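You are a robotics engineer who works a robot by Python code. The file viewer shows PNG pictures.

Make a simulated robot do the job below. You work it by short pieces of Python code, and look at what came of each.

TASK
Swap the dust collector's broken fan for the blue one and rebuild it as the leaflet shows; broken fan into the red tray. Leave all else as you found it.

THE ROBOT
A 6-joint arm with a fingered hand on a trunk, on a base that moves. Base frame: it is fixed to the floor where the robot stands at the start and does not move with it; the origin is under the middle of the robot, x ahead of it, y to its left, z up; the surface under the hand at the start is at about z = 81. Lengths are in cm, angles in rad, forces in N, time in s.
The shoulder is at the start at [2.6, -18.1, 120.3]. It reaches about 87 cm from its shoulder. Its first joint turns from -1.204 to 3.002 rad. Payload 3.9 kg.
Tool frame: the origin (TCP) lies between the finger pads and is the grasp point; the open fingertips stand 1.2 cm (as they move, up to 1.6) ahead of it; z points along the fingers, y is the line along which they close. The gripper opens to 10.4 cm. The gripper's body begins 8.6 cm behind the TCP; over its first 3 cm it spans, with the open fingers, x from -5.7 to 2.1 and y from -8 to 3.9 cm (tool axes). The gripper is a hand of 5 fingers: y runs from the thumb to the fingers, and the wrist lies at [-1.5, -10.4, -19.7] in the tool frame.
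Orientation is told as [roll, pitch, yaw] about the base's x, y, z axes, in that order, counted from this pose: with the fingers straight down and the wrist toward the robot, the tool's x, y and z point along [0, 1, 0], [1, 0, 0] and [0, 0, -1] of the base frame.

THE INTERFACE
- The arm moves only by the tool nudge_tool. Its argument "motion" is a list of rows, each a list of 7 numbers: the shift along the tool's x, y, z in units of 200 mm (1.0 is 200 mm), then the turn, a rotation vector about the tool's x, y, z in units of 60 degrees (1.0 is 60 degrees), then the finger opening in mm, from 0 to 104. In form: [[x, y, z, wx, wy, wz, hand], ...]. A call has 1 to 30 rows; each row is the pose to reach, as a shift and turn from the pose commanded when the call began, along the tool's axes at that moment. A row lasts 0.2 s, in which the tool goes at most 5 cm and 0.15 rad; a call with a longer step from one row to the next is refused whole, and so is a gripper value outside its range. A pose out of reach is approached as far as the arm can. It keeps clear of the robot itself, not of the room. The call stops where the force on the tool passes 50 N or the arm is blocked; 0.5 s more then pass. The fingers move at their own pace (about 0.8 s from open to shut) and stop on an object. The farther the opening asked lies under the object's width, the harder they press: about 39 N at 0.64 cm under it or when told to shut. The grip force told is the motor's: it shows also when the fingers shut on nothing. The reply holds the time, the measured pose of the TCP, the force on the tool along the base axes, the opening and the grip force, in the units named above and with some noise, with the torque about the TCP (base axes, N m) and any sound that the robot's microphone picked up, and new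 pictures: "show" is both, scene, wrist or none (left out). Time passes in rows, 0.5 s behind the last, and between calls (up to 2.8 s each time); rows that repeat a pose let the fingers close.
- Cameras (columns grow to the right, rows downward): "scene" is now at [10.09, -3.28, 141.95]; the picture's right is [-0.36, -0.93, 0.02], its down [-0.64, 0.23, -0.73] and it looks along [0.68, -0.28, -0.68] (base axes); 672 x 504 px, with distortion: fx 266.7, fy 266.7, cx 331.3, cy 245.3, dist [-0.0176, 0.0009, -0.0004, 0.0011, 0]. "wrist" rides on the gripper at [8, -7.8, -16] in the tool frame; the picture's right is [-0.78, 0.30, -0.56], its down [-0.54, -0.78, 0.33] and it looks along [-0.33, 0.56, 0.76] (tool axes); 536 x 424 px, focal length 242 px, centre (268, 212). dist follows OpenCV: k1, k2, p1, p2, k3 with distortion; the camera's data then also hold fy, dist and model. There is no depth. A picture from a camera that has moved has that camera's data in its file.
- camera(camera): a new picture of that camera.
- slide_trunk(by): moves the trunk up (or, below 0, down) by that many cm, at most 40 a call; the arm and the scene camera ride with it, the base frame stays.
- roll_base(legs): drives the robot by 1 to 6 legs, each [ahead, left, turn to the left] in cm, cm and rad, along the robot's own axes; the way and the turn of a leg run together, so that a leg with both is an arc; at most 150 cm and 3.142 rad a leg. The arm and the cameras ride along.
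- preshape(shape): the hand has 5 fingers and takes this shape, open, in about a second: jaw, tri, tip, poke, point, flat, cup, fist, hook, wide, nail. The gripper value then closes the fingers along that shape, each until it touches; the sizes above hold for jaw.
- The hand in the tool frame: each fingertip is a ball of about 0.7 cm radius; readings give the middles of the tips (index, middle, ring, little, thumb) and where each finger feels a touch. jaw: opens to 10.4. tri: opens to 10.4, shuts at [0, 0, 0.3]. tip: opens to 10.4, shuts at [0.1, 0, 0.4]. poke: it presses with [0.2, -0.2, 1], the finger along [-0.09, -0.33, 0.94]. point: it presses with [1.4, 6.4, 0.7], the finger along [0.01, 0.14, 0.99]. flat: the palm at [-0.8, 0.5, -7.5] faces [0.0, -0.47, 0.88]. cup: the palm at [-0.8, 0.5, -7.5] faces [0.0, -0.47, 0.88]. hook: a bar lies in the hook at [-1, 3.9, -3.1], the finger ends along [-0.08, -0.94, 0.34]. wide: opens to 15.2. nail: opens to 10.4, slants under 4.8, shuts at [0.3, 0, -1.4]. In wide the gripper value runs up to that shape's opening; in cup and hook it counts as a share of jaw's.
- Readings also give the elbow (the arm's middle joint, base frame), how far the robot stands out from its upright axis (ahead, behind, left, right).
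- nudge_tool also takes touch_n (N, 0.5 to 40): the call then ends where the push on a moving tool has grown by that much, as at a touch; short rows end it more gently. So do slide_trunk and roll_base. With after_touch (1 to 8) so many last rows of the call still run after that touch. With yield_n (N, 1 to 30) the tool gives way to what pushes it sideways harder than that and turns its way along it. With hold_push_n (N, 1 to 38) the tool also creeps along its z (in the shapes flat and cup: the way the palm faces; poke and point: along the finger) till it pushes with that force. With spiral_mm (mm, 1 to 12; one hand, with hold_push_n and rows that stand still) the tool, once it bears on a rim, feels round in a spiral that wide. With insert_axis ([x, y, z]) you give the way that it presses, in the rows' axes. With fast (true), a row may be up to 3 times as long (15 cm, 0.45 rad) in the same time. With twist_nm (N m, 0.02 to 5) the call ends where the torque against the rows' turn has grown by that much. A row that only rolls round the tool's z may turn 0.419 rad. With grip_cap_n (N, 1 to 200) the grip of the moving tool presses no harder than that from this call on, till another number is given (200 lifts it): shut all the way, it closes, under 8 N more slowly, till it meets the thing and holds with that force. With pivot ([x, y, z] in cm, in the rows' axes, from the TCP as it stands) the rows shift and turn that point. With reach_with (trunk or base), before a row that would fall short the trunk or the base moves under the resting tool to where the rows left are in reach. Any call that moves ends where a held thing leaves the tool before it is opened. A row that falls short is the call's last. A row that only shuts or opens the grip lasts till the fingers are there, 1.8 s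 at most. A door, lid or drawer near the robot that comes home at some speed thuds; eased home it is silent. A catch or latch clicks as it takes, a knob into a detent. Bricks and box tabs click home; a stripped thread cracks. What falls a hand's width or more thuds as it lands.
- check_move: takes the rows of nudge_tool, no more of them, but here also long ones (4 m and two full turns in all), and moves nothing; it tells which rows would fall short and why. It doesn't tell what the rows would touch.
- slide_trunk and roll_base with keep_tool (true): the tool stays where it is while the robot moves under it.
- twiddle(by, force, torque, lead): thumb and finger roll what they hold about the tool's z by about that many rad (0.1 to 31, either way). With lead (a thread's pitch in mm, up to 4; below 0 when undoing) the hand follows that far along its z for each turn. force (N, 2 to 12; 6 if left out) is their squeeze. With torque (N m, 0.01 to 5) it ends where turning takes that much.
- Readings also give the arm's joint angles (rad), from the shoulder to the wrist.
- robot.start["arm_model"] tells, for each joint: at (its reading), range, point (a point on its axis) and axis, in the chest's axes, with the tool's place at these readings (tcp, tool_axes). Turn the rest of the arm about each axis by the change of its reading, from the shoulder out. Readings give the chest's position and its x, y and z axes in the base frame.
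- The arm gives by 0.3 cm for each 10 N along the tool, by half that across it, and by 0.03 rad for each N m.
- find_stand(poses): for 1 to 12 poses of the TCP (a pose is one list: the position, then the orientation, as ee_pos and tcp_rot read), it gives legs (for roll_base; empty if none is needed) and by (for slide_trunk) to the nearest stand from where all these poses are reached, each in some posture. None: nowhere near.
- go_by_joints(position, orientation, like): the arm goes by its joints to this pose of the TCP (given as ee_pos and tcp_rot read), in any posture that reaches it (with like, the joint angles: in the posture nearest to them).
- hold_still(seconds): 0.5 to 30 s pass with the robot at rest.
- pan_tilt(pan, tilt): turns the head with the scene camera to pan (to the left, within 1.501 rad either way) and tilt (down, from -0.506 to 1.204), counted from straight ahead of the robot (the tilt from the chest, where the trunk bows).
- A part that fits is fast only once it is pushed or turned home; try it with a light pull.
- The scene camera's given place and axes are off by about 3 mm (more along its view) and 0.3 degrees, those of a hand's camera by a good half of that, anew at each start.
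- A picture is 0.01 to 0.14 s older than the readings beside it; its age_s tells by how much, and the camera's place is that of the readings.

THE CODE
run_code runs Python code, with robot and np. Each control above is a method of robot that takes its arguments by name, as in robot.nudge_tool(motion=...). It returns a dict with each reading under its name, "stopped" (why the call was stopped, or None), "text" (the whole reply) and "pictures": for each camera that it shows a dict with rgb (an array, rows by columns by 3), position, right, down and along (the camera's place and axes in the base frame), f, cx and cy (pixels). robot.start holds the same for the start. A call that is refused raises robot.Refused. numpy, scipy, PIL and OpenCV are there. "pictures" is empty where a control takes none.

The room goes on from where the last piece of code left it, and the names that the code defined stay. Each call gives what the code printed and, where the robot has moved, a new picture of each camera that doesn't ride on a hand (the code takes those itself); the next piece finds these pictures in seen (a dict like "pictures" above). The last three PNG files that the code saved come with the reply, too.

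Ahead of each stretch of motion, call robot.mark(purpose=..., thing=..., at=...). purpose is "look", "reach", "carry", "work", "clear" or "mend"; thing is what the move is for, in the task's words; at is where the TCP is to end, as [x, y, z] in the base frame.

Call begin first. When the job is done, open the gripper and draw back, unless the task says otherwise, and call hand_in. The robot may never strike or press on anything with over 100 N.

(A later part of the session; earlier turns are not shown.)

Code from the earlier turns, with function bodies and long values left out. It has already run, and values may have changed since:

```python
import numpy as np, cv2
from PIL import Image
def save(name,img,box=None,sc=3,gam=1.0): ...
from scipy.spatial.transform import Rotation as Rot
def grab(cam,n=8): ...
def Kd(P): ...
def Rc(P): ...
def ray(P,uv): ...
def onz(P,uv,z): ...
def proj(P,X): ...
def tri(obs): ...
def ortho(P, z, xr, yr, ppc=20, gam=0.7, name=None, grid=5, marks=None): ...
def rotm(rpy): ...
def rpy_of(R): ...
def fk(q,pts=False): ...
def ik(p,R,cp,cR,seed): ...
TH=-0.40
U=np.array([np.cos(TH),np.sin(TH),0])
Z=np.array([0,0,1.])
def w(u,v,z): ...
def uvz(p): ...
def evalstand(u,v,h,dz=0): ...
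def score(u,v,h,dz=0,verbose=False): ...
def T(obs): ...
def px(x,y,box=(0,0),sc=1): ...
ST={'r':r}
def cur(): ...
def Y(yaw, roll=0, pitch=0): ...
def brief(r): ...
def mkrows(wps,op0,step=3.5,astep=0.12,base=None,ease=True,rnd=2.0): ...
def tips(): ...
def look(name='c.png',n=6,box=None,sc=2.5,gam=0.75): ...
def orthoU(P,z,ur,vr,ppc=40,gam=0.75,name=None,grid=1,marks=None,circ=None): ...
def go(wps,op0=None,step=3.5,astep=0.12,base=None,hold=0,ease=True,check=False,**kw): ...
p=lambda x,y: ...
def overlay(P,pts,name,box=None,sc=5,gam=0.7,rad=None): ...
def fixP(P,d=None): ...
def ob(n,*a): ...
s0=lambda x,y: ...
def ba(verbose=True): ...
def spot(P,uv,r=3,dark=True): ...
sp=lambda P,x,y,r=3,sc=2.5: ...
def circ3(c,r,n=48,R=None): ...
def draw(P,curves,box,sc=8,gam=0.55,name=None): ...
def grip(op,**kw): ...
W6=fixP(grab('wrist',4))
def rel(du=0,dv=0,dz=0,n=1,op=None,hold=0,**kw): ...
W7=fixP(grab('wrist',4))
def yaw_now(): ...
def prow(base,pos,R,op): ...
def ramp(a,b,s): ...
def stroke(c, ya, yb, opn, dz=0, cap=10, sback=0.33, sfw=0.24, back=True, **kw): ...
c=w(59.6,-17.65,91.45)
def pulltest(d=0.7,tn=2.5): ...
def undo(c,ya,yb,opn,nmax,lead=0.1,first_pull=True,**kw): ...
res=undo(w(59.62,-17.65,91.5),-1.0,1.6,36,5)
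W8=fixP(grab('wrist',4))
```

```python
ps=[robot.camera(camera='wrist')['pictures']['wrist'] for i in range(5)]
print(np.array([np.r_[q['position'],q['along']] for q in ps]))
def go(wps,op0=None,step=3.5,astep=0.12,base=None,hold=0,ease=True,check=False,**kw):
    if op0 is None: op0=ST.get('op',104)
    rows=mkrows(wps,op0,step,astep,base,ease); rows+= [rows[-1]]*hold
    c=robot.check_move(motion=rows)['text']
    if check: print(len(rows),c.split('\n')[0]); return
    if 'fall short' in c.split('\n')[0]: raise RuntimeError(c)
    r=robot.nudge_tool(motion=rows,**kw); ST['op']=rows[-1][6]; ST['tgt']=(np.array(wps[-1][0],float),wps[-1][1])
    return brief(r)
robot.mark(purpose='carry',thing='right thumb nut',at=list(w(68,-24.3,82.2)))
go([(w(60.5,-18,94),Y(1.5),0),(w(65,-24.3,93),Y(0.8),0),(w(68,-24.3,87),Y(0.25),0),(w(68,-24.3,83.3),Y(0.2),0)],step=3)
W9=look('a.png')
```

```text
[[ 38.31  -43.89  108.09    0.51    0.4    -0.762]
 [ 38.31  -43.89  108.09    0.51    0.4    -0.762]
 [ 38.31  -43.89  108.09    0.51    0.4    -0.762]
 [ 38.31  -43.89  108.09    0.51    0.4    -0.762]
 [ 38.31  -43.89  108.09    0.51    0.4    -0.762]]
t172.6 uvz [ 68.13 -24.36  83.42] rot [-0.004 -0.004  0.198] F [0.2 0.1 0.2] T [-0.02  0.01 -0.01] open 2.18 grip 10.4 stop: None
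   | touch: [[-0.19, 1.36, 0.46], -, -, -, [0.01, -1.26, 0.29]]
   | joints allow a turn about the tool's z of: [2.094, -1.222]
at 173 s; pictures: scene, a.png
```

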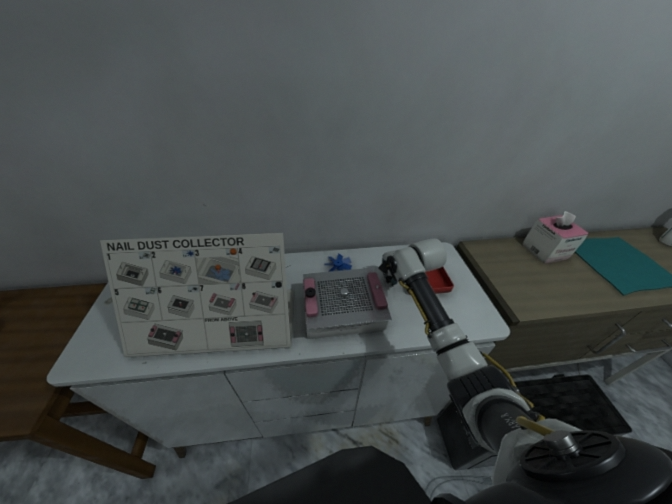

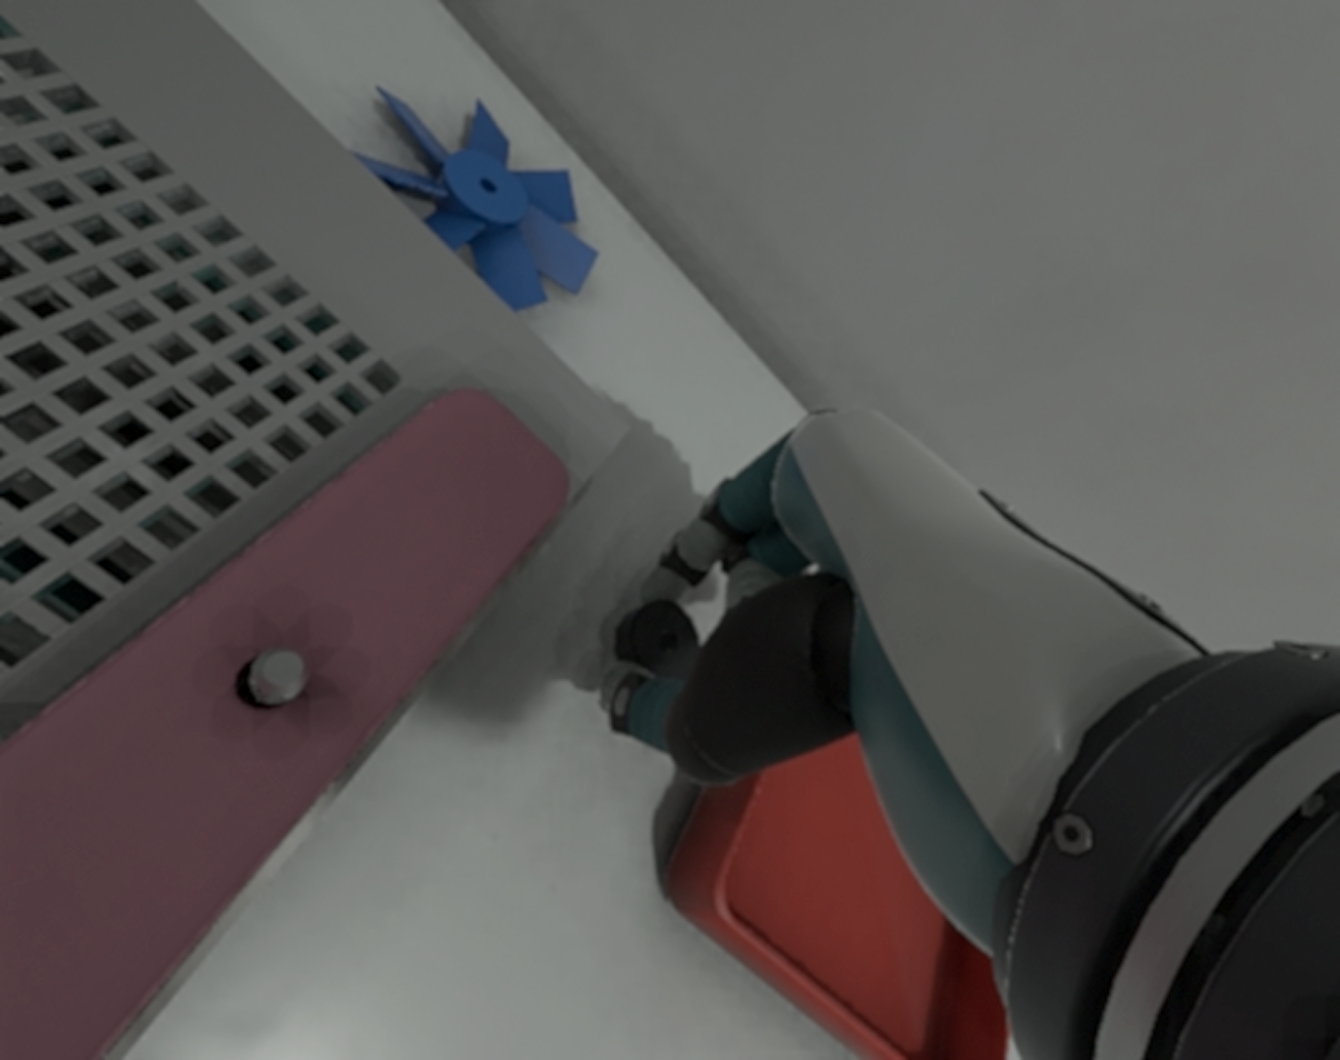

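```python
r=rel(dz=-2.0,n=6,touch_n=2.0)
NR=uvz(r['ee_pos']); 
robot.mark(purpose='clear',thing='right thumb nut',at=list(w(68,-24.3,86)))
rel(dz=0.1,op=38,n=2,hold=1)
W10=look('a.png',box=(180,170,330,320),sc=6)
robot.mark(purpose='reach',thing='left thumb nut',at=list(w(59.8,0.3,94.5)))
go([(w(68,-24.3,88),Y(0.2),38),(w(66,-21,95),Y(0.3),38),(w(61,-6,96),Y(0.5),38),(w(59.8,0.3,94.5),Y(0.5),38)])
W11=look('b.png'); tips()
```

```text
t174.3 uvz [ 68.03 -24.46  82.25] rot [-0.004 -0.004  0.198] F [-0.1  0.5  0.9] T [-0.01 -0.01  0.01] open 2.18 grip 9.7 stop: stopped in row 6: the force on the tool changed by as much as was asked; the commanded pose now lies on the row's line, as far along as the tool got
   | touch: [[-0.09, 1.37, 0.43], -, -, -, [-0.03, -1.19, 0.27]]
   | joints allow a turn about the tool's z of: [2.094, -1.222]
   | stopped in row 6: the force on the tool changed by as much as was asked; the commanded pose now lies on the row's line, as far along as the tool got
t176.0 uvz [ 68.01 -24.49  82.37] rot [-0.004 -0.004  0.198] F [ 0.2  0.1 -0.6] T [-0.    0.01 -0.04] open 3.89 grip 0.0 stop: None
   | joints allow a turn about the tool's z of: [2.094, -1.222]
t179.0 uvz [59.85  0.14 94.46] rot [-0.002 -0.002  0.499] F [0.2 1.1 0. ] T [ 0.02 -0.    0.03] open 3.89 grip 0.0 stop: None
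   | joints allow a turn about the tool's z of: [0.0, -1.047]
tips [[0.0, 2.56, 0.32], [-0.78, -0.39, -4.73], [-2.46, -0.69, -5.52], [-3.56, -0.83, -6.26], [-0.04, -2.71, 0.33]] q [0.447, -0.185, 0.0, 1.895, -0.033, -1.684, -0.244] trunk [-35.9, 9.8]
at 179 s; pictures: scene, a.png, b.png
```

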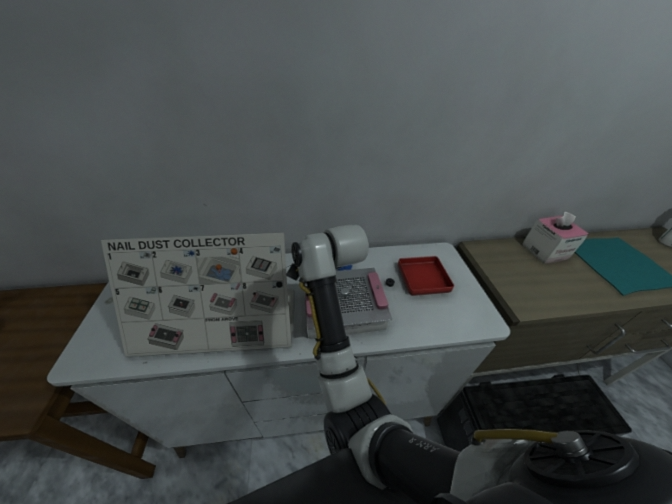

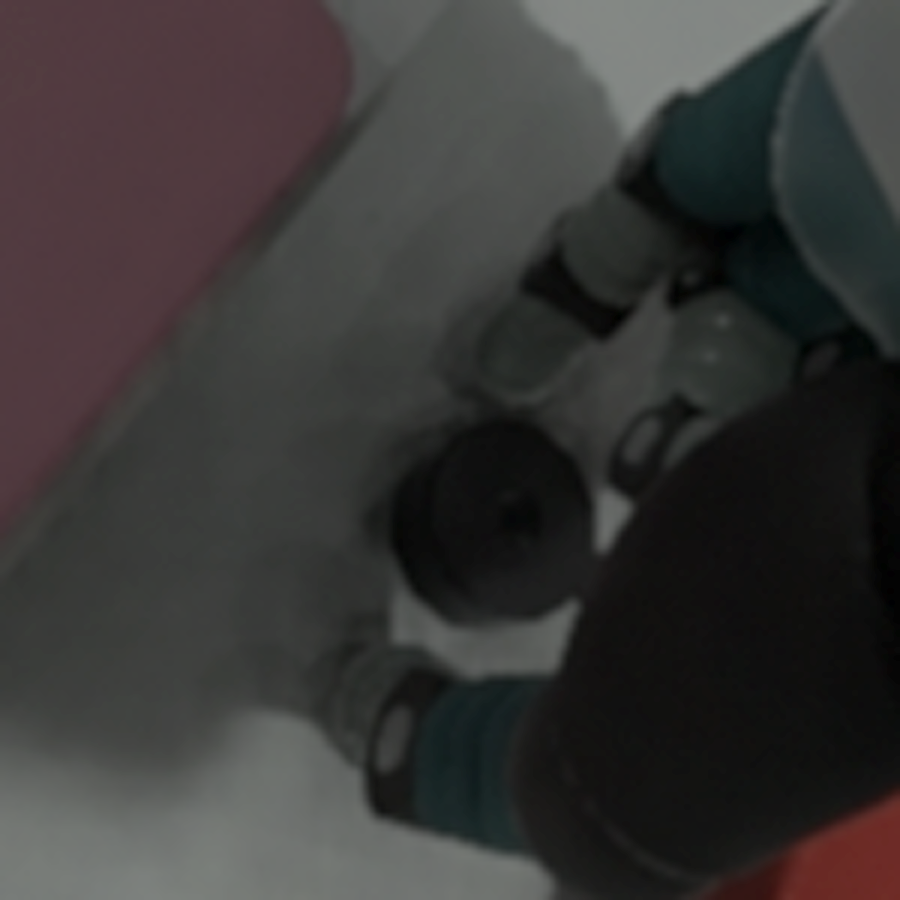

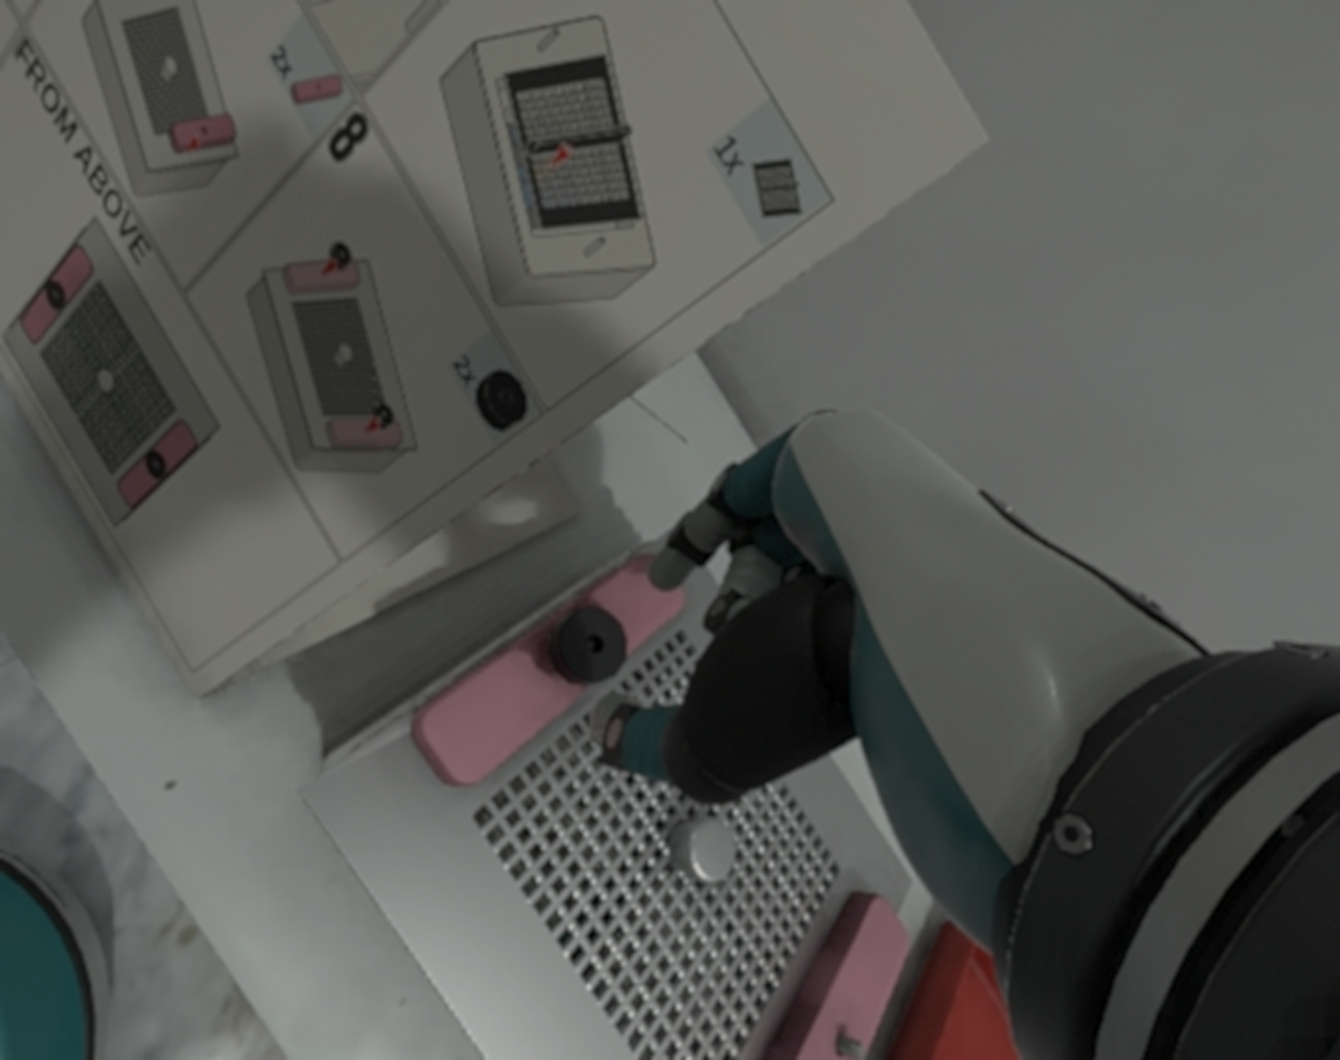

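```python
b=cur()
for y in(0.4,0.2,0,-0.3,1.5,1.7,1.9):
    rows=[prow(b,w(59.8,0.3,91.4),Y(0.5),38),prow(b,w(59.8,0.3,91.4),Y(y),38)]
    print(y,robot.check_move(motion=rows)['text'].split('\n')[0])
print(ST['r']['elbow'],ST['r']['chest position'])
W9f,W11f=fixP(W9),fixP(W11)
a=orthoU(W11f,88.6,(48,71),(-22,4),28); b_=orthoU(W9f,88.6,(48,71),(-22,4),28)
Image.fromarray(np.hstack([a,b_])).save('a.png')
a=orthoU(W11f,90.05,(52,68),(-4,4),60,0.55); b_=orthoU(W11f,91.3,(52,68),(-4,4),60,0.55); c_=orthoU(W9f,90.05,(52,68),(-21,-13),60,0.55)
Image.fromarray(np.hstack([a,b_,c_])).save('b.png')
```

```text
0.4 would fall short: row 2 (row 2: the arm would meet the robot's body; short by 0.0 cm and 0.07 rad; no clear posture reaches the last pose from here; it does with the base 7.1 cm ahead and 7.1 to the left; it does with the tool turned by [0.0, 0.262, 0.0] rad about the base axes; with reach_with the robot looks for a place from which the rows are in reach)
0.2 would fall short: row 2 (row 2: the arm would meet the robot's body; short by 0.0 cm and 0.279 rad; no clear posture reaches the last pose from here; it does with the base 7.1 cm ahead and 7.1 to the left; it does with the tool turned by [0.052, 0.262, 0.0] rad about the base axes; with reach_with the robot looks for a place from which the rows are in reach)
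0 would fall short: row 2 (row 2: the arm would meet the robot's body; short by 0.0 cm and 0.471 rad; no clear posture reaches the last pose from here; it does with the base 7.1 cm ahead and 7.1 to the left; it does with the tool turned by [0.244, 0.105, 0.0] rad about the base axes; with reach_with the robot looks for a place from which the rows are in reach)
-0.3 would fall short: row 2 (row 2: the arm would meet the robot's body; short by 0.0 cm and 0.768 rad; another posture of the arm reaches the last pose; with reach_with the robot looks for a place from which the rows are in reach)
1.5 every row is in reach
1.7 every row is in reach
1.9 would fall short: row 2 (row 2: joint 5 at its end (1 is at the shoulder); short by 0.1 cm and 0.07 rad; another posture of the arm reaches the last pose; with reach_with the robot looks for a place from which the rows are in reach)
[21.68, -14.5, 97.06] [3.69, 0.29, 125.61]
at 179 s; pictures: scene, a.png, b.png
```

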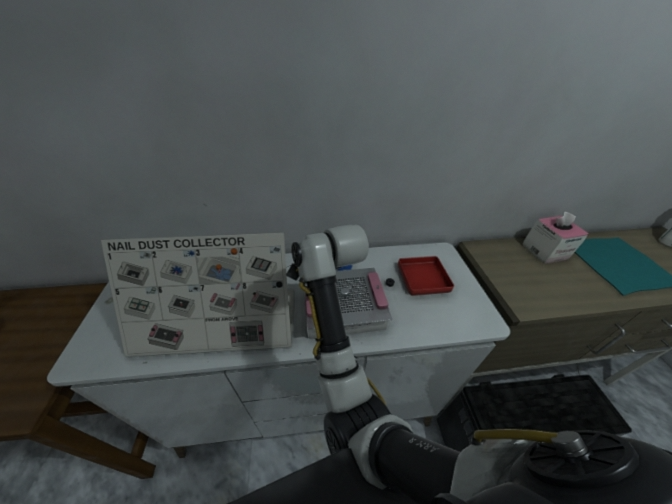

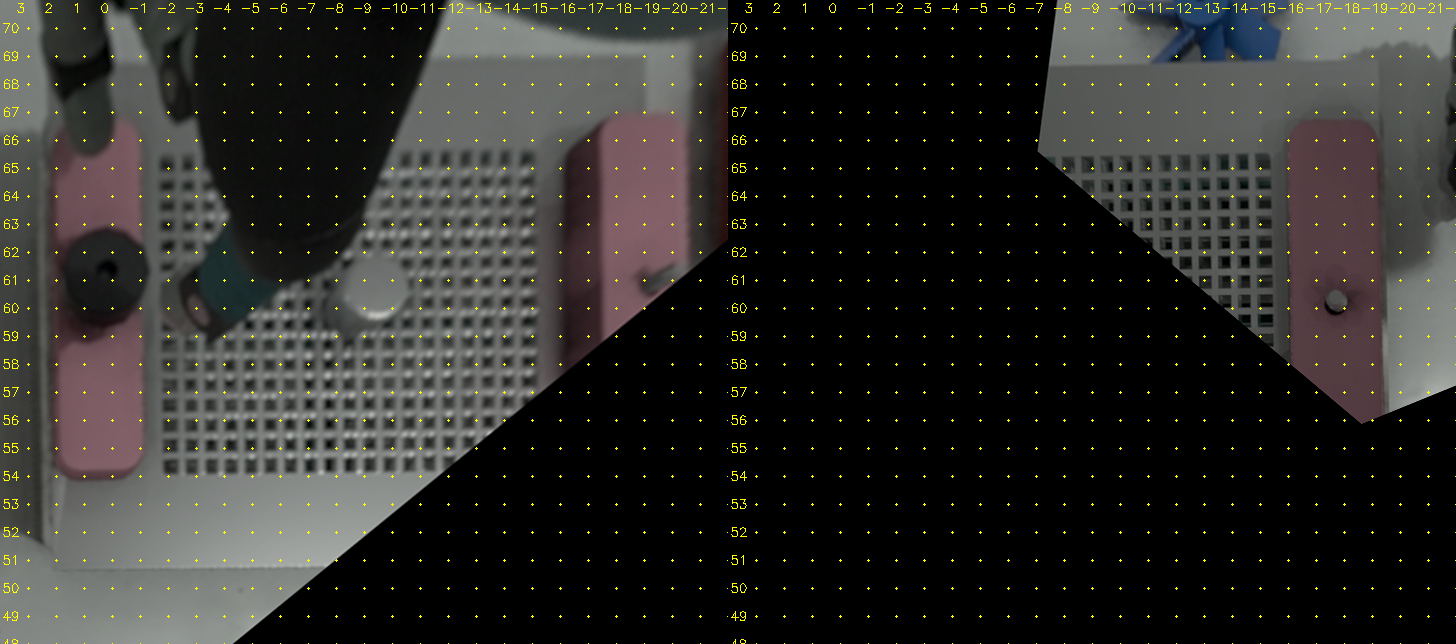

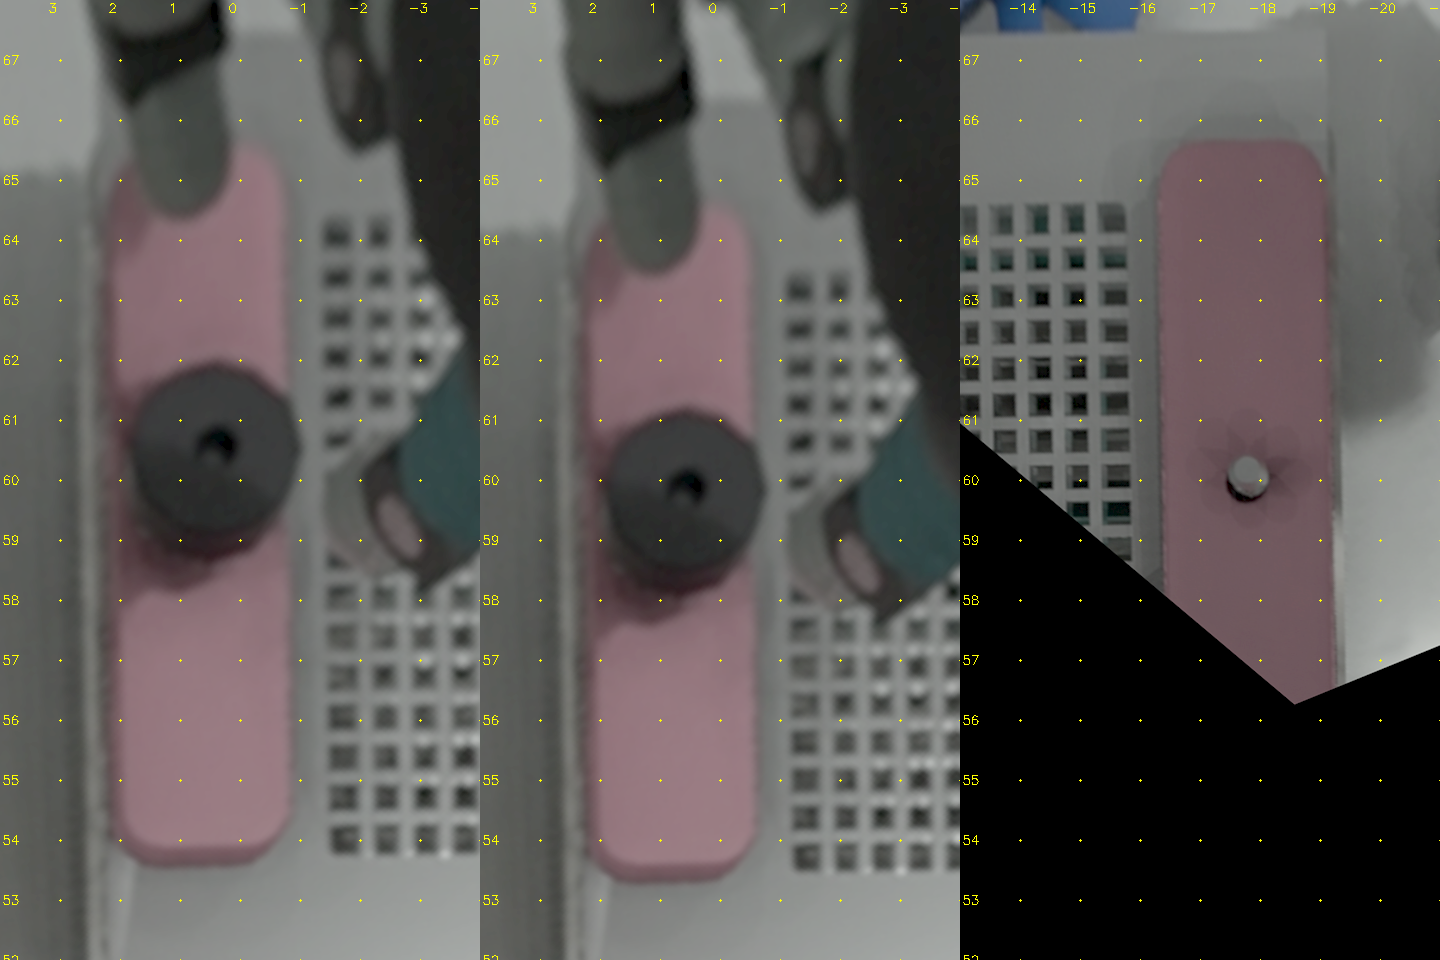

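```python
def shifted(pos,R,du,dv,dh):
    bx=np.array(list(ST['r']['robot x, y, heading'][:2])+[0]); Rz=Rot.from_euler('z',-dh).as_matrix()
    return bx+Rz@(np.array(pos)-bx-w(du,dv,0)),Rz@R
def reachable(seq,sh=(0,0,0)):
    b=cur(); rows=[prow(b,*shifted(w(*t),Y(y),*sh),38) for t,y in seq]
    t=robot.check_move(motion=rows)['text'].split('\n')[0]
    if 'fall short' not in t: return [True]*len(seq)
    bad=[int(x) for x in t.split('fall short: row ')[1].split(' (')[0].split(', ')]
    return [i+1 not in bad for i in range(len(seq))]
def yrange(t,sh):
    pre=[((60,-8,94),0.6),(t,0.6)]
    ys=np.arange(0.4,-1.3,-0.2); a=reachable(pre+[(t,y) for y in ys],sh)[2:]
    lo=0.6
    for y,k in zip(ys,a):
        if not k: break
        lo=y
    ys=np.arange(0.8,2.5,0.2); a=reachable(pre+[(t,y) for y in ys],sh)[2:]; hi=0.6
    for y,k in zip(ys,a):
        if not k: break
        hi=y
    return round(float(lo),1),round(float(hi),1)
pl={'Lnut':(59.8,0.6,91.4),'Lup':(59.8,0.6,94),'Rnut':(59.8,-17.7,91.4),'Rup':(59.8,-17.7,94),'cap':(59.8,-8.6,85),'Lfil':(59.8,-5.2,87),'LfilUp':(59.8,-5.2,93),'lid':(52.6,-45,83),'pad':(53,-28,82),'back':(77,-22.5,83),'blue':(78.4,-9.9,83),'tray':(70,-36.5,83)}
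for sh in[(0,0,0),(0,6,0),(0,0,0.15),(2,6,0),(2,10,0),(0,0,0.25)]:
    print(sh,{k:yrange(t,sh) for k,t in pl.items()})
```

```text
(0, 0, 0) {'Lnut': (0.6, 1.8), 'Lup': (0.6, 1.6), 'Rnut': (-1.2, 1.8), 'Rup': (-1.2, 1.8), 'cap': (-0.4, 2.0), 'Lfil': (0.0, 2.0), 'LfilUp': (0.0, 1.8), 'lid': (0.6, 0.6), 'pad': (-1.2, 2.2), 'back': (-1.0, 0.6), 'blue': (-0.8, 0.6), 'tray': (-1.2, 0.8)}
(0, 6, 0) {'Lnut': (0.0, 1.8), 'Lup': (0.0, 1.6), 'Rnut': (-1.2, 1.8), 'Rup': (-1.2, 1.8), 'cap': (-1.2, 2.0), 'Lfil': (-1.2, 2.0), 'LfilUp': (-1.2, 1.8), 'lid': (0.6, 0.6), 'pad': (-1.2, 2.2), 'back': (-1.0, 0.6), 'blue': (-0.8, 0.6), 'tray': (-1.2, 0.6)}
(0, 0, 0.15) {'Lnut': (0.0, 2.0), 'Lup': (0.0, 1.8), 'Rnut': (-1.2, 2.0), 'Rup': (-1.0, 2.0), 'cap': (-1.2, 2.2), 'Lfil': (-1.2, 2.0), 'LfilUp': (-1.2, 2.0), 'lid': (0.6, 0.6), 'pad': (0.6, 0.6), 'back': (-1.2, 0.8), 'blue': (-1.0, 1.0), 'tray': (-1.2, 1.0)}
(2, 6, 0) {'Lnut': (0.2, 1.8), 'Lup': (0.2, 1.6), 'Rnut': (-1.2, 1.8), 'Rup': (-1.2, 1.8), 'cap': (-1.2, 2.0), 'Lfil': (-0.6, 2.0), 'LfilUp': (-0.6, 1.8), 'lid': (0.6, 0.6), 'pad': (0.6, 0.6), 'back': (-1.2, 0.6), 'blue': (-1.0, 0.8), 'tray': (-1.2, 0.6)}
(2, 10, 0) {'Lnut': (-0.2, 1.8), 'Lup': (-0.2, 1.8), 'Rnut': (-1.2, 1.8), 'Rup': (-1.2, 1.8), 'cap': (-1.2, 2.0), 'Lfil': (-1.2, 2.0), 'LfilUp': (-1.2, 1.8), 'lid': (0.6, 0.6), 'pad': (0.6, 0.6), 'back': (-1.2, 0.6), 'blue': (-1.2, 0.8), 'tray': (0.6, 0.6)}
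(0, 0, 0.25) {'Lnut': (-1.2, 2.0), 'Lup': (-1.2, 2.0), 'Rnut': (0.6, 0.6), 'Rup': (0.6, 0.6), 'cap': (-1.2, 2.2), 'Lfil': (-1.2, 2.2), 'LfilUp': (-1.0, 2.2), 'lid': (0.6, 0.6), 'pad': (0.6, 0.6), 'back': (-1.2, 1.0), 'blue': (-1.2, 1.2), 'tray': (0.6, 0.6)}
at 179 s; pictures: scene
```

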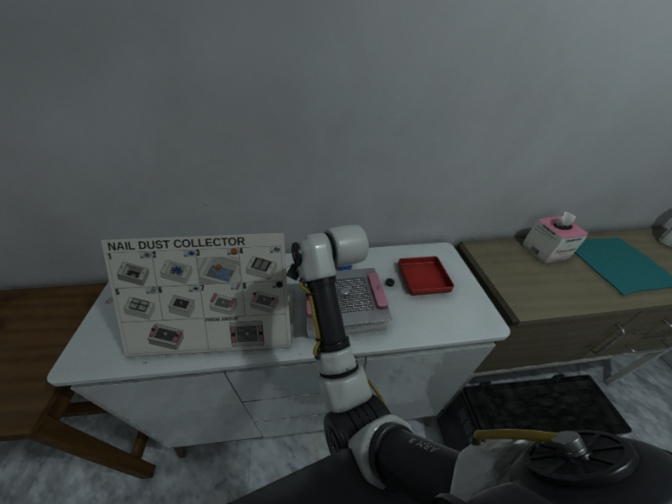

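```python
def why(seq,sh=(0,0,0)):
    b=cur(); rows=[prow(b,*shifted(w(*t),Y(y),*sh),38) for t,y in seq]
    return robot.check_move(motion=rows)['text'].split('\n')[0][:230]
for y in(-0.6,0,0.6,1.0,1.3,1.57):
    for t in((52.6,-45,83),(53.5,-42,83)):
        print(y,t,why([((60,-8.6,94),0.6),((60,-8.6,94),y),((56,-30,94),y),((t[0],t[1],90),y),(t,y)]))
for y in(0.0,1.57):
    print(y,why([((60,-8.6,94),0.6),((60,-8.6,94),y),((56,-25,94),y),((53,-25,82),y),((53,-31.5,82),y)]))
```

```text
-0.6 (52.6, -45, 83) would fall short: row 2, 4, 5 (row 2: the arm would meet the robot's body; short by 0.0 cm and 0.14 rad; another posture of the arm reaches the last pose; with reach_with the robot looks for a place from which the rows are in reac
-0.6 (53.5, -42, 83) would fall short: row 2, 4, 5 (row 2: the arm would meet the robot's body; short by 0.0 cm and 0.14 rad; another posture of the arm reaches the last pose; with reach_with the robot looks for a place from which the rows are in reac
0 (52.6, -45, 83) would fall short: row 3, 4, 5 (row 3: the arm can't take that pose from this posture; short by 2.0 cm and 0.0 rad; the last pose is in reach with the trunk moved by 5.0 cm; with reach_with the robot looks for a place from which th
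0 (53.5, -42, 83) would fall short: row 3, 4, 5 (row 3: the arm can't take that pose from this posture; short by 2.0 cm and 0.0 rad; the last pose is in reach with the trunk moved by 5.0 cm; with reach_with the robot looks for a place from which th
0.6 (52.6, -45, 83) would fall short: row 3, 4, 5 (row 3: the arm can't take that pose from this posture; short by 4.1 cm and 0.0 rad; another posture of the arm reaches the last pose; with reach_with the robot looks for a place from which the rows a
0.6 (53.5, -42, 83) would fall short: row 3, 4, 5 (row 3: the arm can't take that pose from this posture; short by 4.1 cm and 0.0 rad; another posture of the arm reaches the last pose; with reach_with the robot looks for a place from which the rows a
1.0 (52.6, -45, 83) would fall short: row 4, 5 (row 4: the arm can't take that pose from this posture; short by 14.1 cm and 0.0 rad; another posture of the arm reaches the last pose; with reach_with the robot looks for a place from which the rows are
1.0 (53.5, -42, 83) would fall short: row 4 (row 4: the arm can't take that pose from this posture; short by 10.6 cm and 0.0 rad; another posture of the arm reaches the last pose; with reach_with the robot looks for a place from which the rows are in
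1.3 (52.6, -45, 83) every row is in reach
1.3 (53.5, -42, 83) every row is in reach
1.57 (52.6, -45, 83) every row is in reach
1.57 (53.5, -42, 83) every row is in reach
0.0 every row is in reach
1.57 every row is in reach
at 179 s; pictures: scene
```

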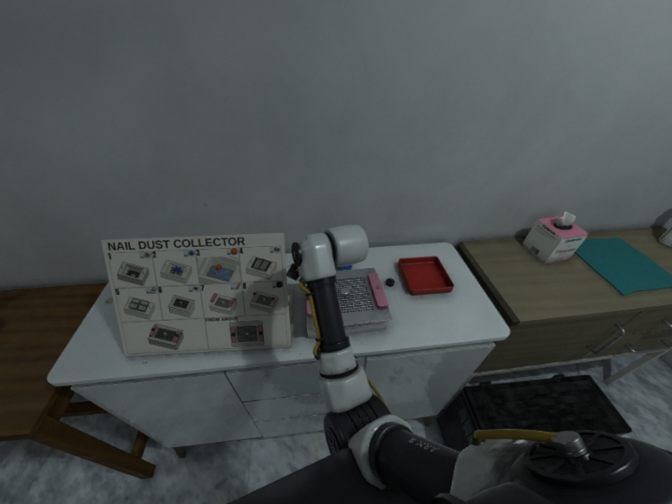

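```python
def brief(r,quiet=False):
    ST['r']=r
    p=uvz(r['ee_pos']); a=np.array(r['tcp_rot'])-[0,0,TH]; F=np.array(r.get('mean force',r['wrist_force']))
    print('t%.1f uvz'%r['t'],np.round(p,2),'rot',np.round(a,3),'Fm' if 'mean force' in r else 'F',np.round(uvz(F),1),'T',np.round(uvz(r['wrist_torque']),2),'open',r['opening'],'grip',r['grip_force'],'stop:',(r['stopped'] or 'no')[:60])
    known=('t:','ee_pos','tcp_rot','wrist_force','wrist_torque','opening','grip_force','shape','fingertips','joint angles','elbow','trunk travel','robot x','stands out','chest','head pan','mean force','joints allow','stopped in')+(('touch',) if quiet else ())
    for l in r['text'].split('\n'):
        if not l.startswith(known): print('   |',l)
    return r
def send(rows,quiet=False,**kw):
    ch=robot.check_move(motion=rows)['text'].split('\n')[0]
    if 'fall short' in ch: raise RuntimeError(ch)
    r=robot.nudge_tool(motion=rows,**kw); ST['op']=rows[-1][6]
    return brief(r,quiet)
def stroke(c,ya,yb,opn,dz=0,cap=10,sback=0.38,sfw=0.28,pull=0,**kw):
    # rows are counted from the commanded pose ST['cmd']=(pos,yaw)
    pc,y0=ST['cmd']; base=(pc,Y(y0)); rows=[]
    if abs(y0-ya)>0.01:
        rows.append(prow(base,c,Y(y0),opn))
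        for y in ramp(y0,ya,sback): rows.append(prow(base,c,Y(y),opn))
    else: rows.append(prow(base,c,Y(ya),ST['op']))
    rows.append(prow(base,c,Y(ya),0))
    for y in ramp(ya,yb,sfw): rows.append(prow(base,c+Z*dz*(y-ya)/(yb-ya),Y(y),0))
    e=c+Z*(dz+pull)
    if pull: rows+=[prow(base,e,Y(yb),0)]*3
    r=send(rows,quiet=True,grip_cap_n=cap,**kw); ST['cmd']=(e,yb)
    return r
robot.mark(purpose='reach',thing='left thumb nut',at=list(w(59.8,0.58,91.42)))
cL=w(59.8,0.58,91.42)
go([(cL,Y(0.55),35)],step=1.5); ST['cmd']=(cur()[0],yaw_now())
robot.mark(purpose='work',thing='left thumb nut',at=list(w(59.8,0.58,91.8)))
totL=0
for i in range(3):
    r=stroke(cL,0.55,1.78,35,dz=0.02); cL=cL+0.02*Z; totL+=1.23
    print(r['touch'] if 'touch' in r else None)
    if i==0: Wa=fixP(grab('wrist',4))
Wb=fixP(grab('wrist',4))
Image.fromarray(np.hstack([draw(P,[],(210,200,310,310),7,0.55) for P in (Wa,Wb)])).save('a.png')
```

```text
t180.4 uvz [59.84  0.73 91.37] rot [0.003 0.002 0.548] F [-0.5 -0.7 -0.1] T [-0.01  0.02 -0.01] open 3.7 grip 0.1 stop: no
t182.8 uvz [59.82  0.61 91.42] rot [-0.001 -0.003  1.786] F [ 2.  -1.4  0.1] T [-0.02  0.01 -0.07] open 2.41 grip 9.9 stop: no
[[0.06, 1.4, 0.36], None, None, None, [-0.05, -1.31, 0.25]]
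t187.3 uvz [59.72  0.69 91.54] rot [ 0.003 -0.004  1.784] F [-0.1 -1.8  0.2] T [-0.01 -0.04 -0.03] open 2.58 grip 9.7 stop: no
[[0.0, 1.42, 0.31], None, None, None, [-0.08, -1.37, 0.29]]
t191.9 uvz [59.67  0.66 91.56] rot [0.001 0.002 1.782] F [-1.2 -0.8 -0.4] T [ 0.01  0.   -0.01] open 2.41 grip 4.5 stop: no
[[-0.05, 1.51, 0.36], None, None, None, [-0.03, -1.35, 0.25]]
at 192 s; pictures: scene, a.png
```

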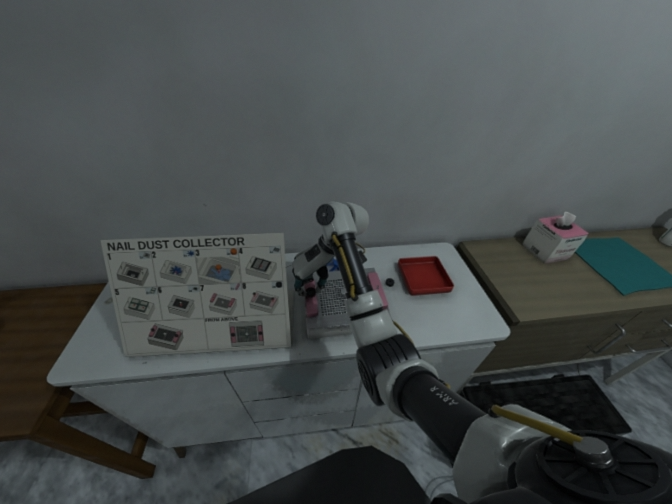

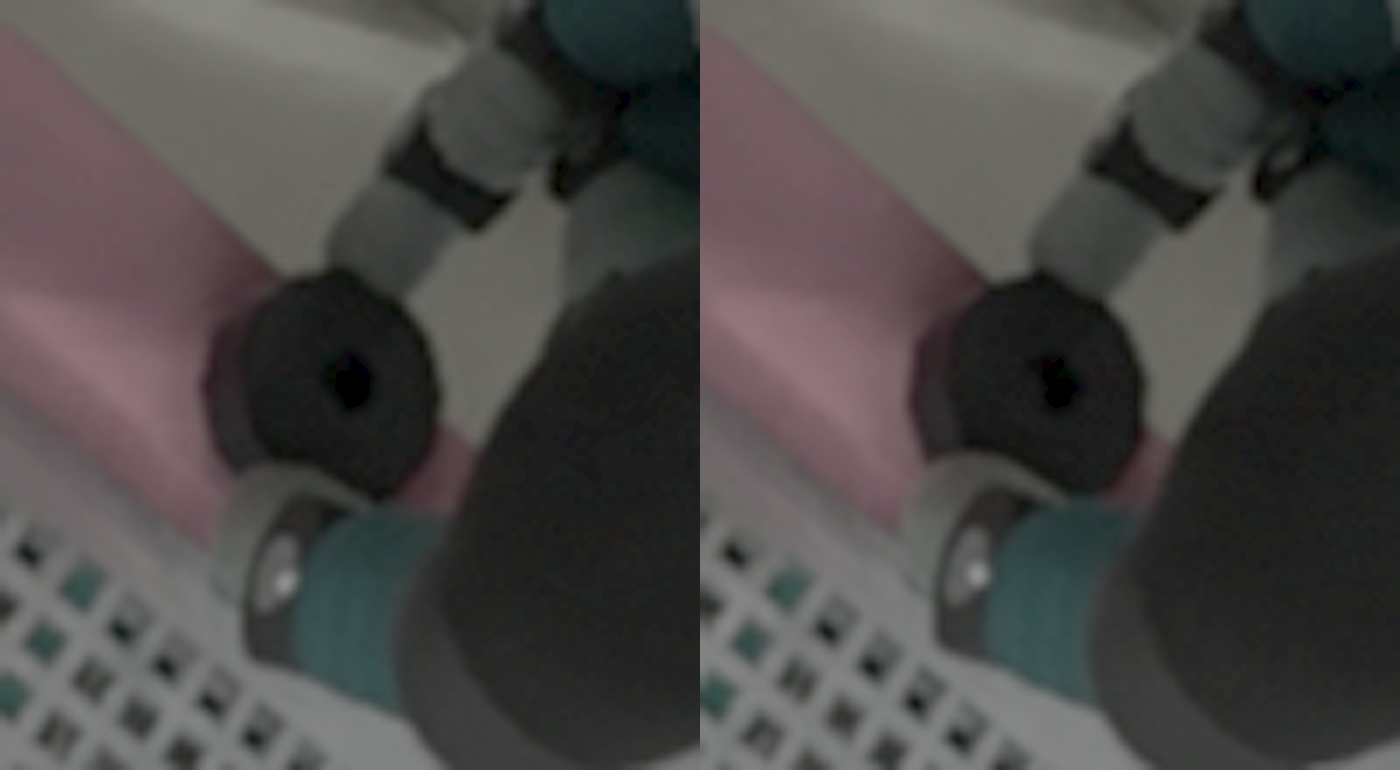

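```python
cL=cL-0.13*Z+0.05*U
for i in range(8):
    r=stroke(cL,0.55,1.78,35,dz=0.02); cL=cL+0.018*Z; totL+=1.23
    if r['stopped'] or r['opening']<1.8: break
Wc=fixP(grab('wrist',4))
Image.fromarray(np.hstack([orthoU(P,90.05,(55,64),(-3,4),70,0.5) for P in (Wa,Wb,Wc)])).save('a.png'); print(totL)
```

```text
t195.6 uvz [59.8   0.65 91.42] rot [ 0.003 -0.003  1.788] F [ 0.   0.2 -0.1] T [-0.02  0.   -0.03] open 2.34 grip 10.2 stop: no
t200.4 uvz [59.88  0.63 91.44] rot [ 0.    -0.003  1.784] F [1.2 0.1 0.7] T [ 0.03 -0.02 -0.04] open 2.32 grip 9.4 stop: no
t205.3 uvz [59.86  0.62 91.34] rot [-0.002 -0.001  1.782] F [-0.3  1.9  0.1] T [ 0.03  0.01 -0.04] open 2.17 grip 9.8 stop: no
t210.0 uvz [59.82  0.62 91.37] rot [ 0.004 -0.001  1.785] F [ 0.7  0.7 -0.9] T [ 0.    0.   -0.05] open 2.26 grip 10.1 stop: no
t214.8 uvz [59.86  0.62 91.42] rot [ 0.004 -0.005  1.783] F [ 0.5  2.3 -0.7] T [ 0.06  0.01 -0.01] open 2.18 grip 9.8 stop: no
t219.6 uvz [59.79  0.55 91.44] rot [0.    0.001 1.785] F [ 3.7 -0.3  1.3] T [ 0.04 -0.02 -0.02] open 2.4 grip 9.8 stop: no
t224.1 uvz [59.74  0.7  91.53] rot [0.    0.001 1.785] F [0.9 0.7 0.6] T [-0.01  0.02 -0.09] open 2.4 grip 10.1 stop: no
t228.4 uvz [59.97  0.57 91.56] rot [-0.001 -0.001  1.784] F [1.3 1.3 0.2] T [ 0.04 -0.   -0.06] open 2.28 grip 4.4 stop: no
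13.530000000000003
at 228 s; pictures: scene, a.png
```

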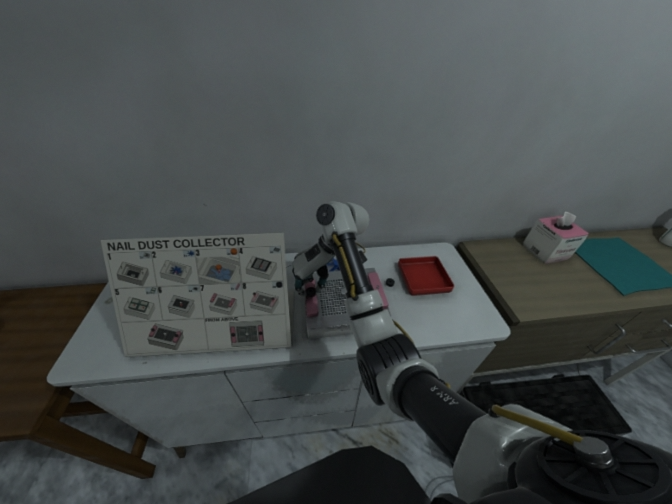

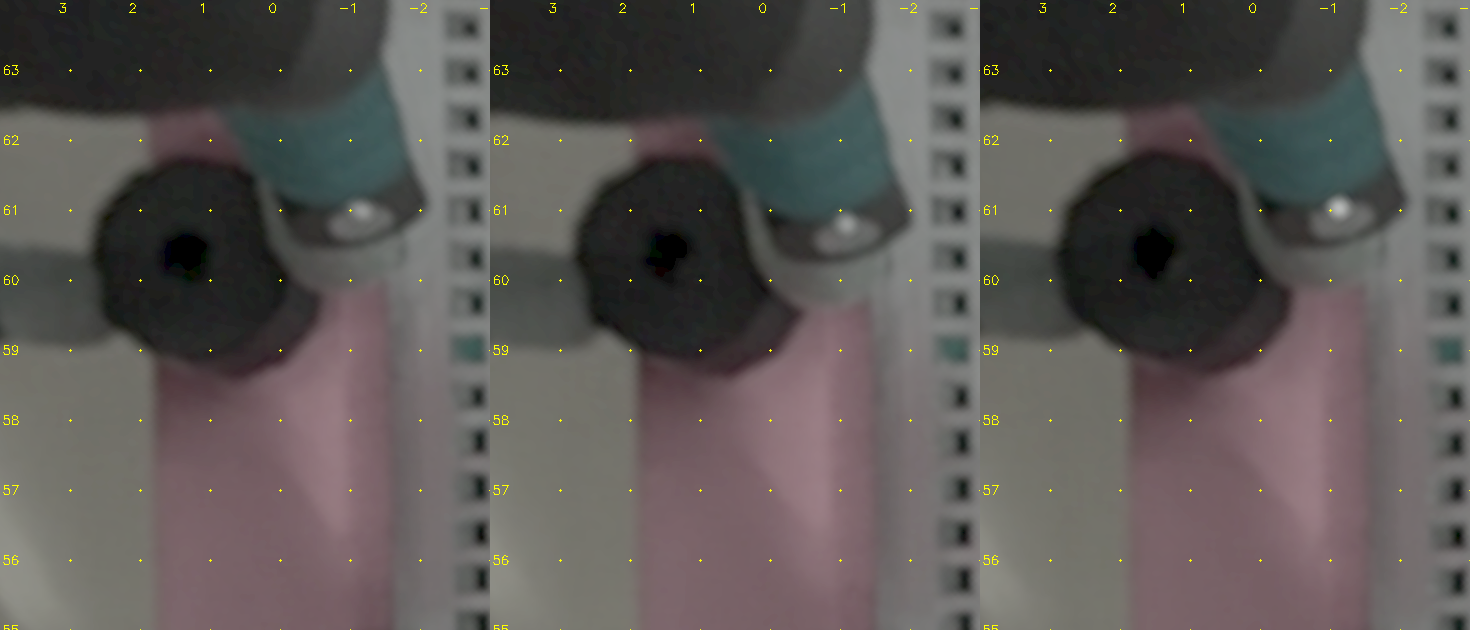

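```python
def Fm(r): return uvz(r.get('mean force',r['wrist_force']))
for i in range(12):
    pl=0.2 if totL>15.5 else 0
    r=stroke(cL,0.55,1.78,35,dz=0.02,pull=pl); cL=cL+0.018*Z; totL+=1.23
    if r['stopped'] or r['opening']<1.8: break
    if pl and Fm(r)[2]>-1.2: break
print(totL)
Wc=fixP(grab('wrist',4)); draw(Wc,[],(210,200,310,310),7,0.55,'a.png');
```

```text
t233.2 uvz [59.78  0.74 91.57] rot [-0.003 -0.005  1.783] F [ 0.2  0.4 -0.2] T [-0.01 -0.02 -0.04] open 2.38 grip 10.0 stop: no
t237.7 uvz [59.98  0.64 91.71] rot [ 0.    -0.003  1.789] F [0.6 0.6 0.4] T [ 0.02  0.02 -0.04] open 2.23 grip 10.5 stop: no
t242.4 uvz [59.96  0.59 91.7 ] rot [ 0.    -0.002  1.788] Fm [-0.5  2.7 -1. ] T [ 0.02 -0.   -0.04] open 2.17 grip 9.6 stop: no
17.220000000000002
at 242 s; pictures: scene, a.png
```

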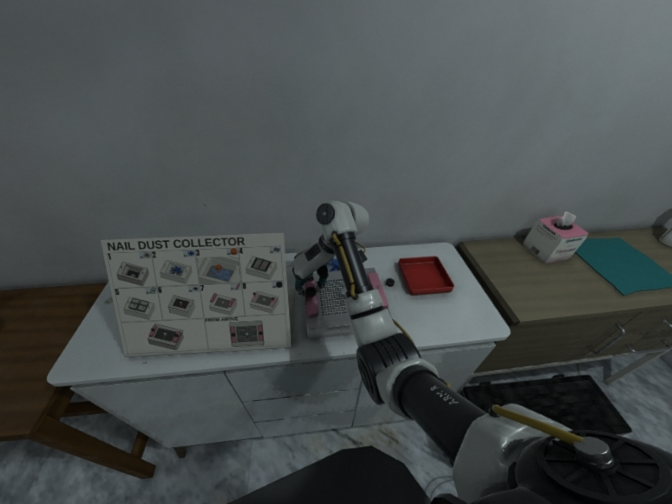

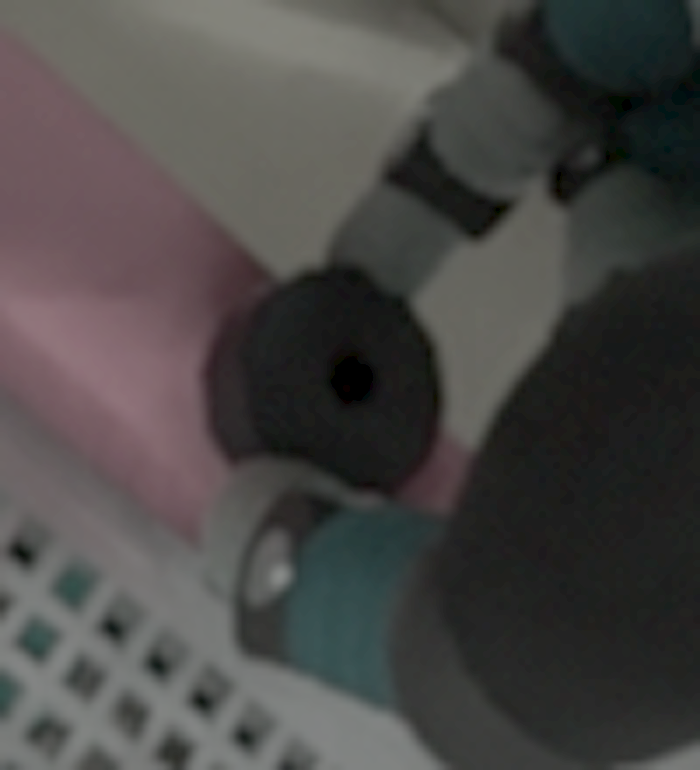

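```python
def cmove(d,op=None,n=1,hold=0,**kw):
    pc,y0=ST['cmd']; base=(pc,Y(y0)); o=ST['op'] if op is None else op
    rows=[prow(base,pc+np.array(d)*(i+1)/n,Y(y0),o) for i in range(n)]; rows+=[rows[-1]]*hold
    r=send(rows,**kw); ST['cmd']=(pc+np.array(d),y0); return r
r=cmove(0.25*Z,hold=2)
free=Fm(r)[2]>-1.0
while not free and totL<32:
    r=stroke(cL,0.55,1.78,35,dz=0.02,pull=0.42); cL=cL+0.018*Z; totL+=1.23
    if r['stopped'] or r['opening']<1.8: break
    free=Fm(r)[2]>-1.0
print(totL,free)
Wc=fixP(grab('wrist',4)); draw(Wc,[],(210,200,310,310),7,0.55,'a.png');
```

```text
t243.1 uvz [59.89  0.61 91.65] rot [0.004 0.    1.787] Fm [-0.   2.8 -5.1] T [ 0.04  0.02 -0.03] open 2.19 grip 10.1 stop: no
   | touch: [[-0.04, 1.42, 0.4], -, -, -, [0.07, -1.26, 0.31]]
t247.8 uvz [59.8   0.63 91.85] rot [ 0.002 -0.001  1.783] Fm [ 0.1 -0.1 -4.6] T [-0.02 -0.02  0.01] open 2.43 grip 9.7 stop: no
t252.4 uvz [59.77  0.48 91.84] rot [ 0.01  -0.002  1.787] Fm [ 3.6  0.6 -5.2] T [ 0.02 -0.01 -0.03] open 2.13 grip 10.2 stop: no
t256.7 uvz [59.76  0.53 91.81] rot [ 0.    -0.004  1.785] Fm [ 3.1  1.4 -4.8] T [ 0.02 -0.01 -0.03] open 2.23 grip 10.3 stop: no
t261.0 uvz [59.83  0.79 91.76] rot [ 0.    -0.006  1.785] Fm [ 2.6  2.1 -4.6] T [ 0.06 -0.03 -0.05] open 2.09 grip 10.4 stop: no
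t265.2 uvz [59.84  0.56 91.73] rot [0.004 0.    1.782] Fm [-0.3  1.7 -6.3] T [ 0.05  0.   -0.01] open 2.35 grip 10.3 stop: no
t269.4 uvz [59.82  0.7  91.81] rot [ 0.004 -0.002  1.784] Fm [ 0.   1.  -6.9] T [ 0.01 -0.03 -0.02] open 2.29 grip 9.3 stop: no
t273.6 uvz [59.77  0.69 91.82] rot [ 0.001 -0.003  1.785] Fm [ 0.2  1.6 -4.3] T [ 0.01  0.   -0.04] open 2.29 grip 9.9 stop: no
t277.9 uvz [59.93  0.56 92.22] rot [ 0.003 -0.001  1.783] Fm [-0.4  1.8 -0.8] T [ 0.03  0.03 -0.02] open 2.23 grip 9.8 stop: no
27.060000000000006 True
at 278 s; pictures: scene, a.png
```

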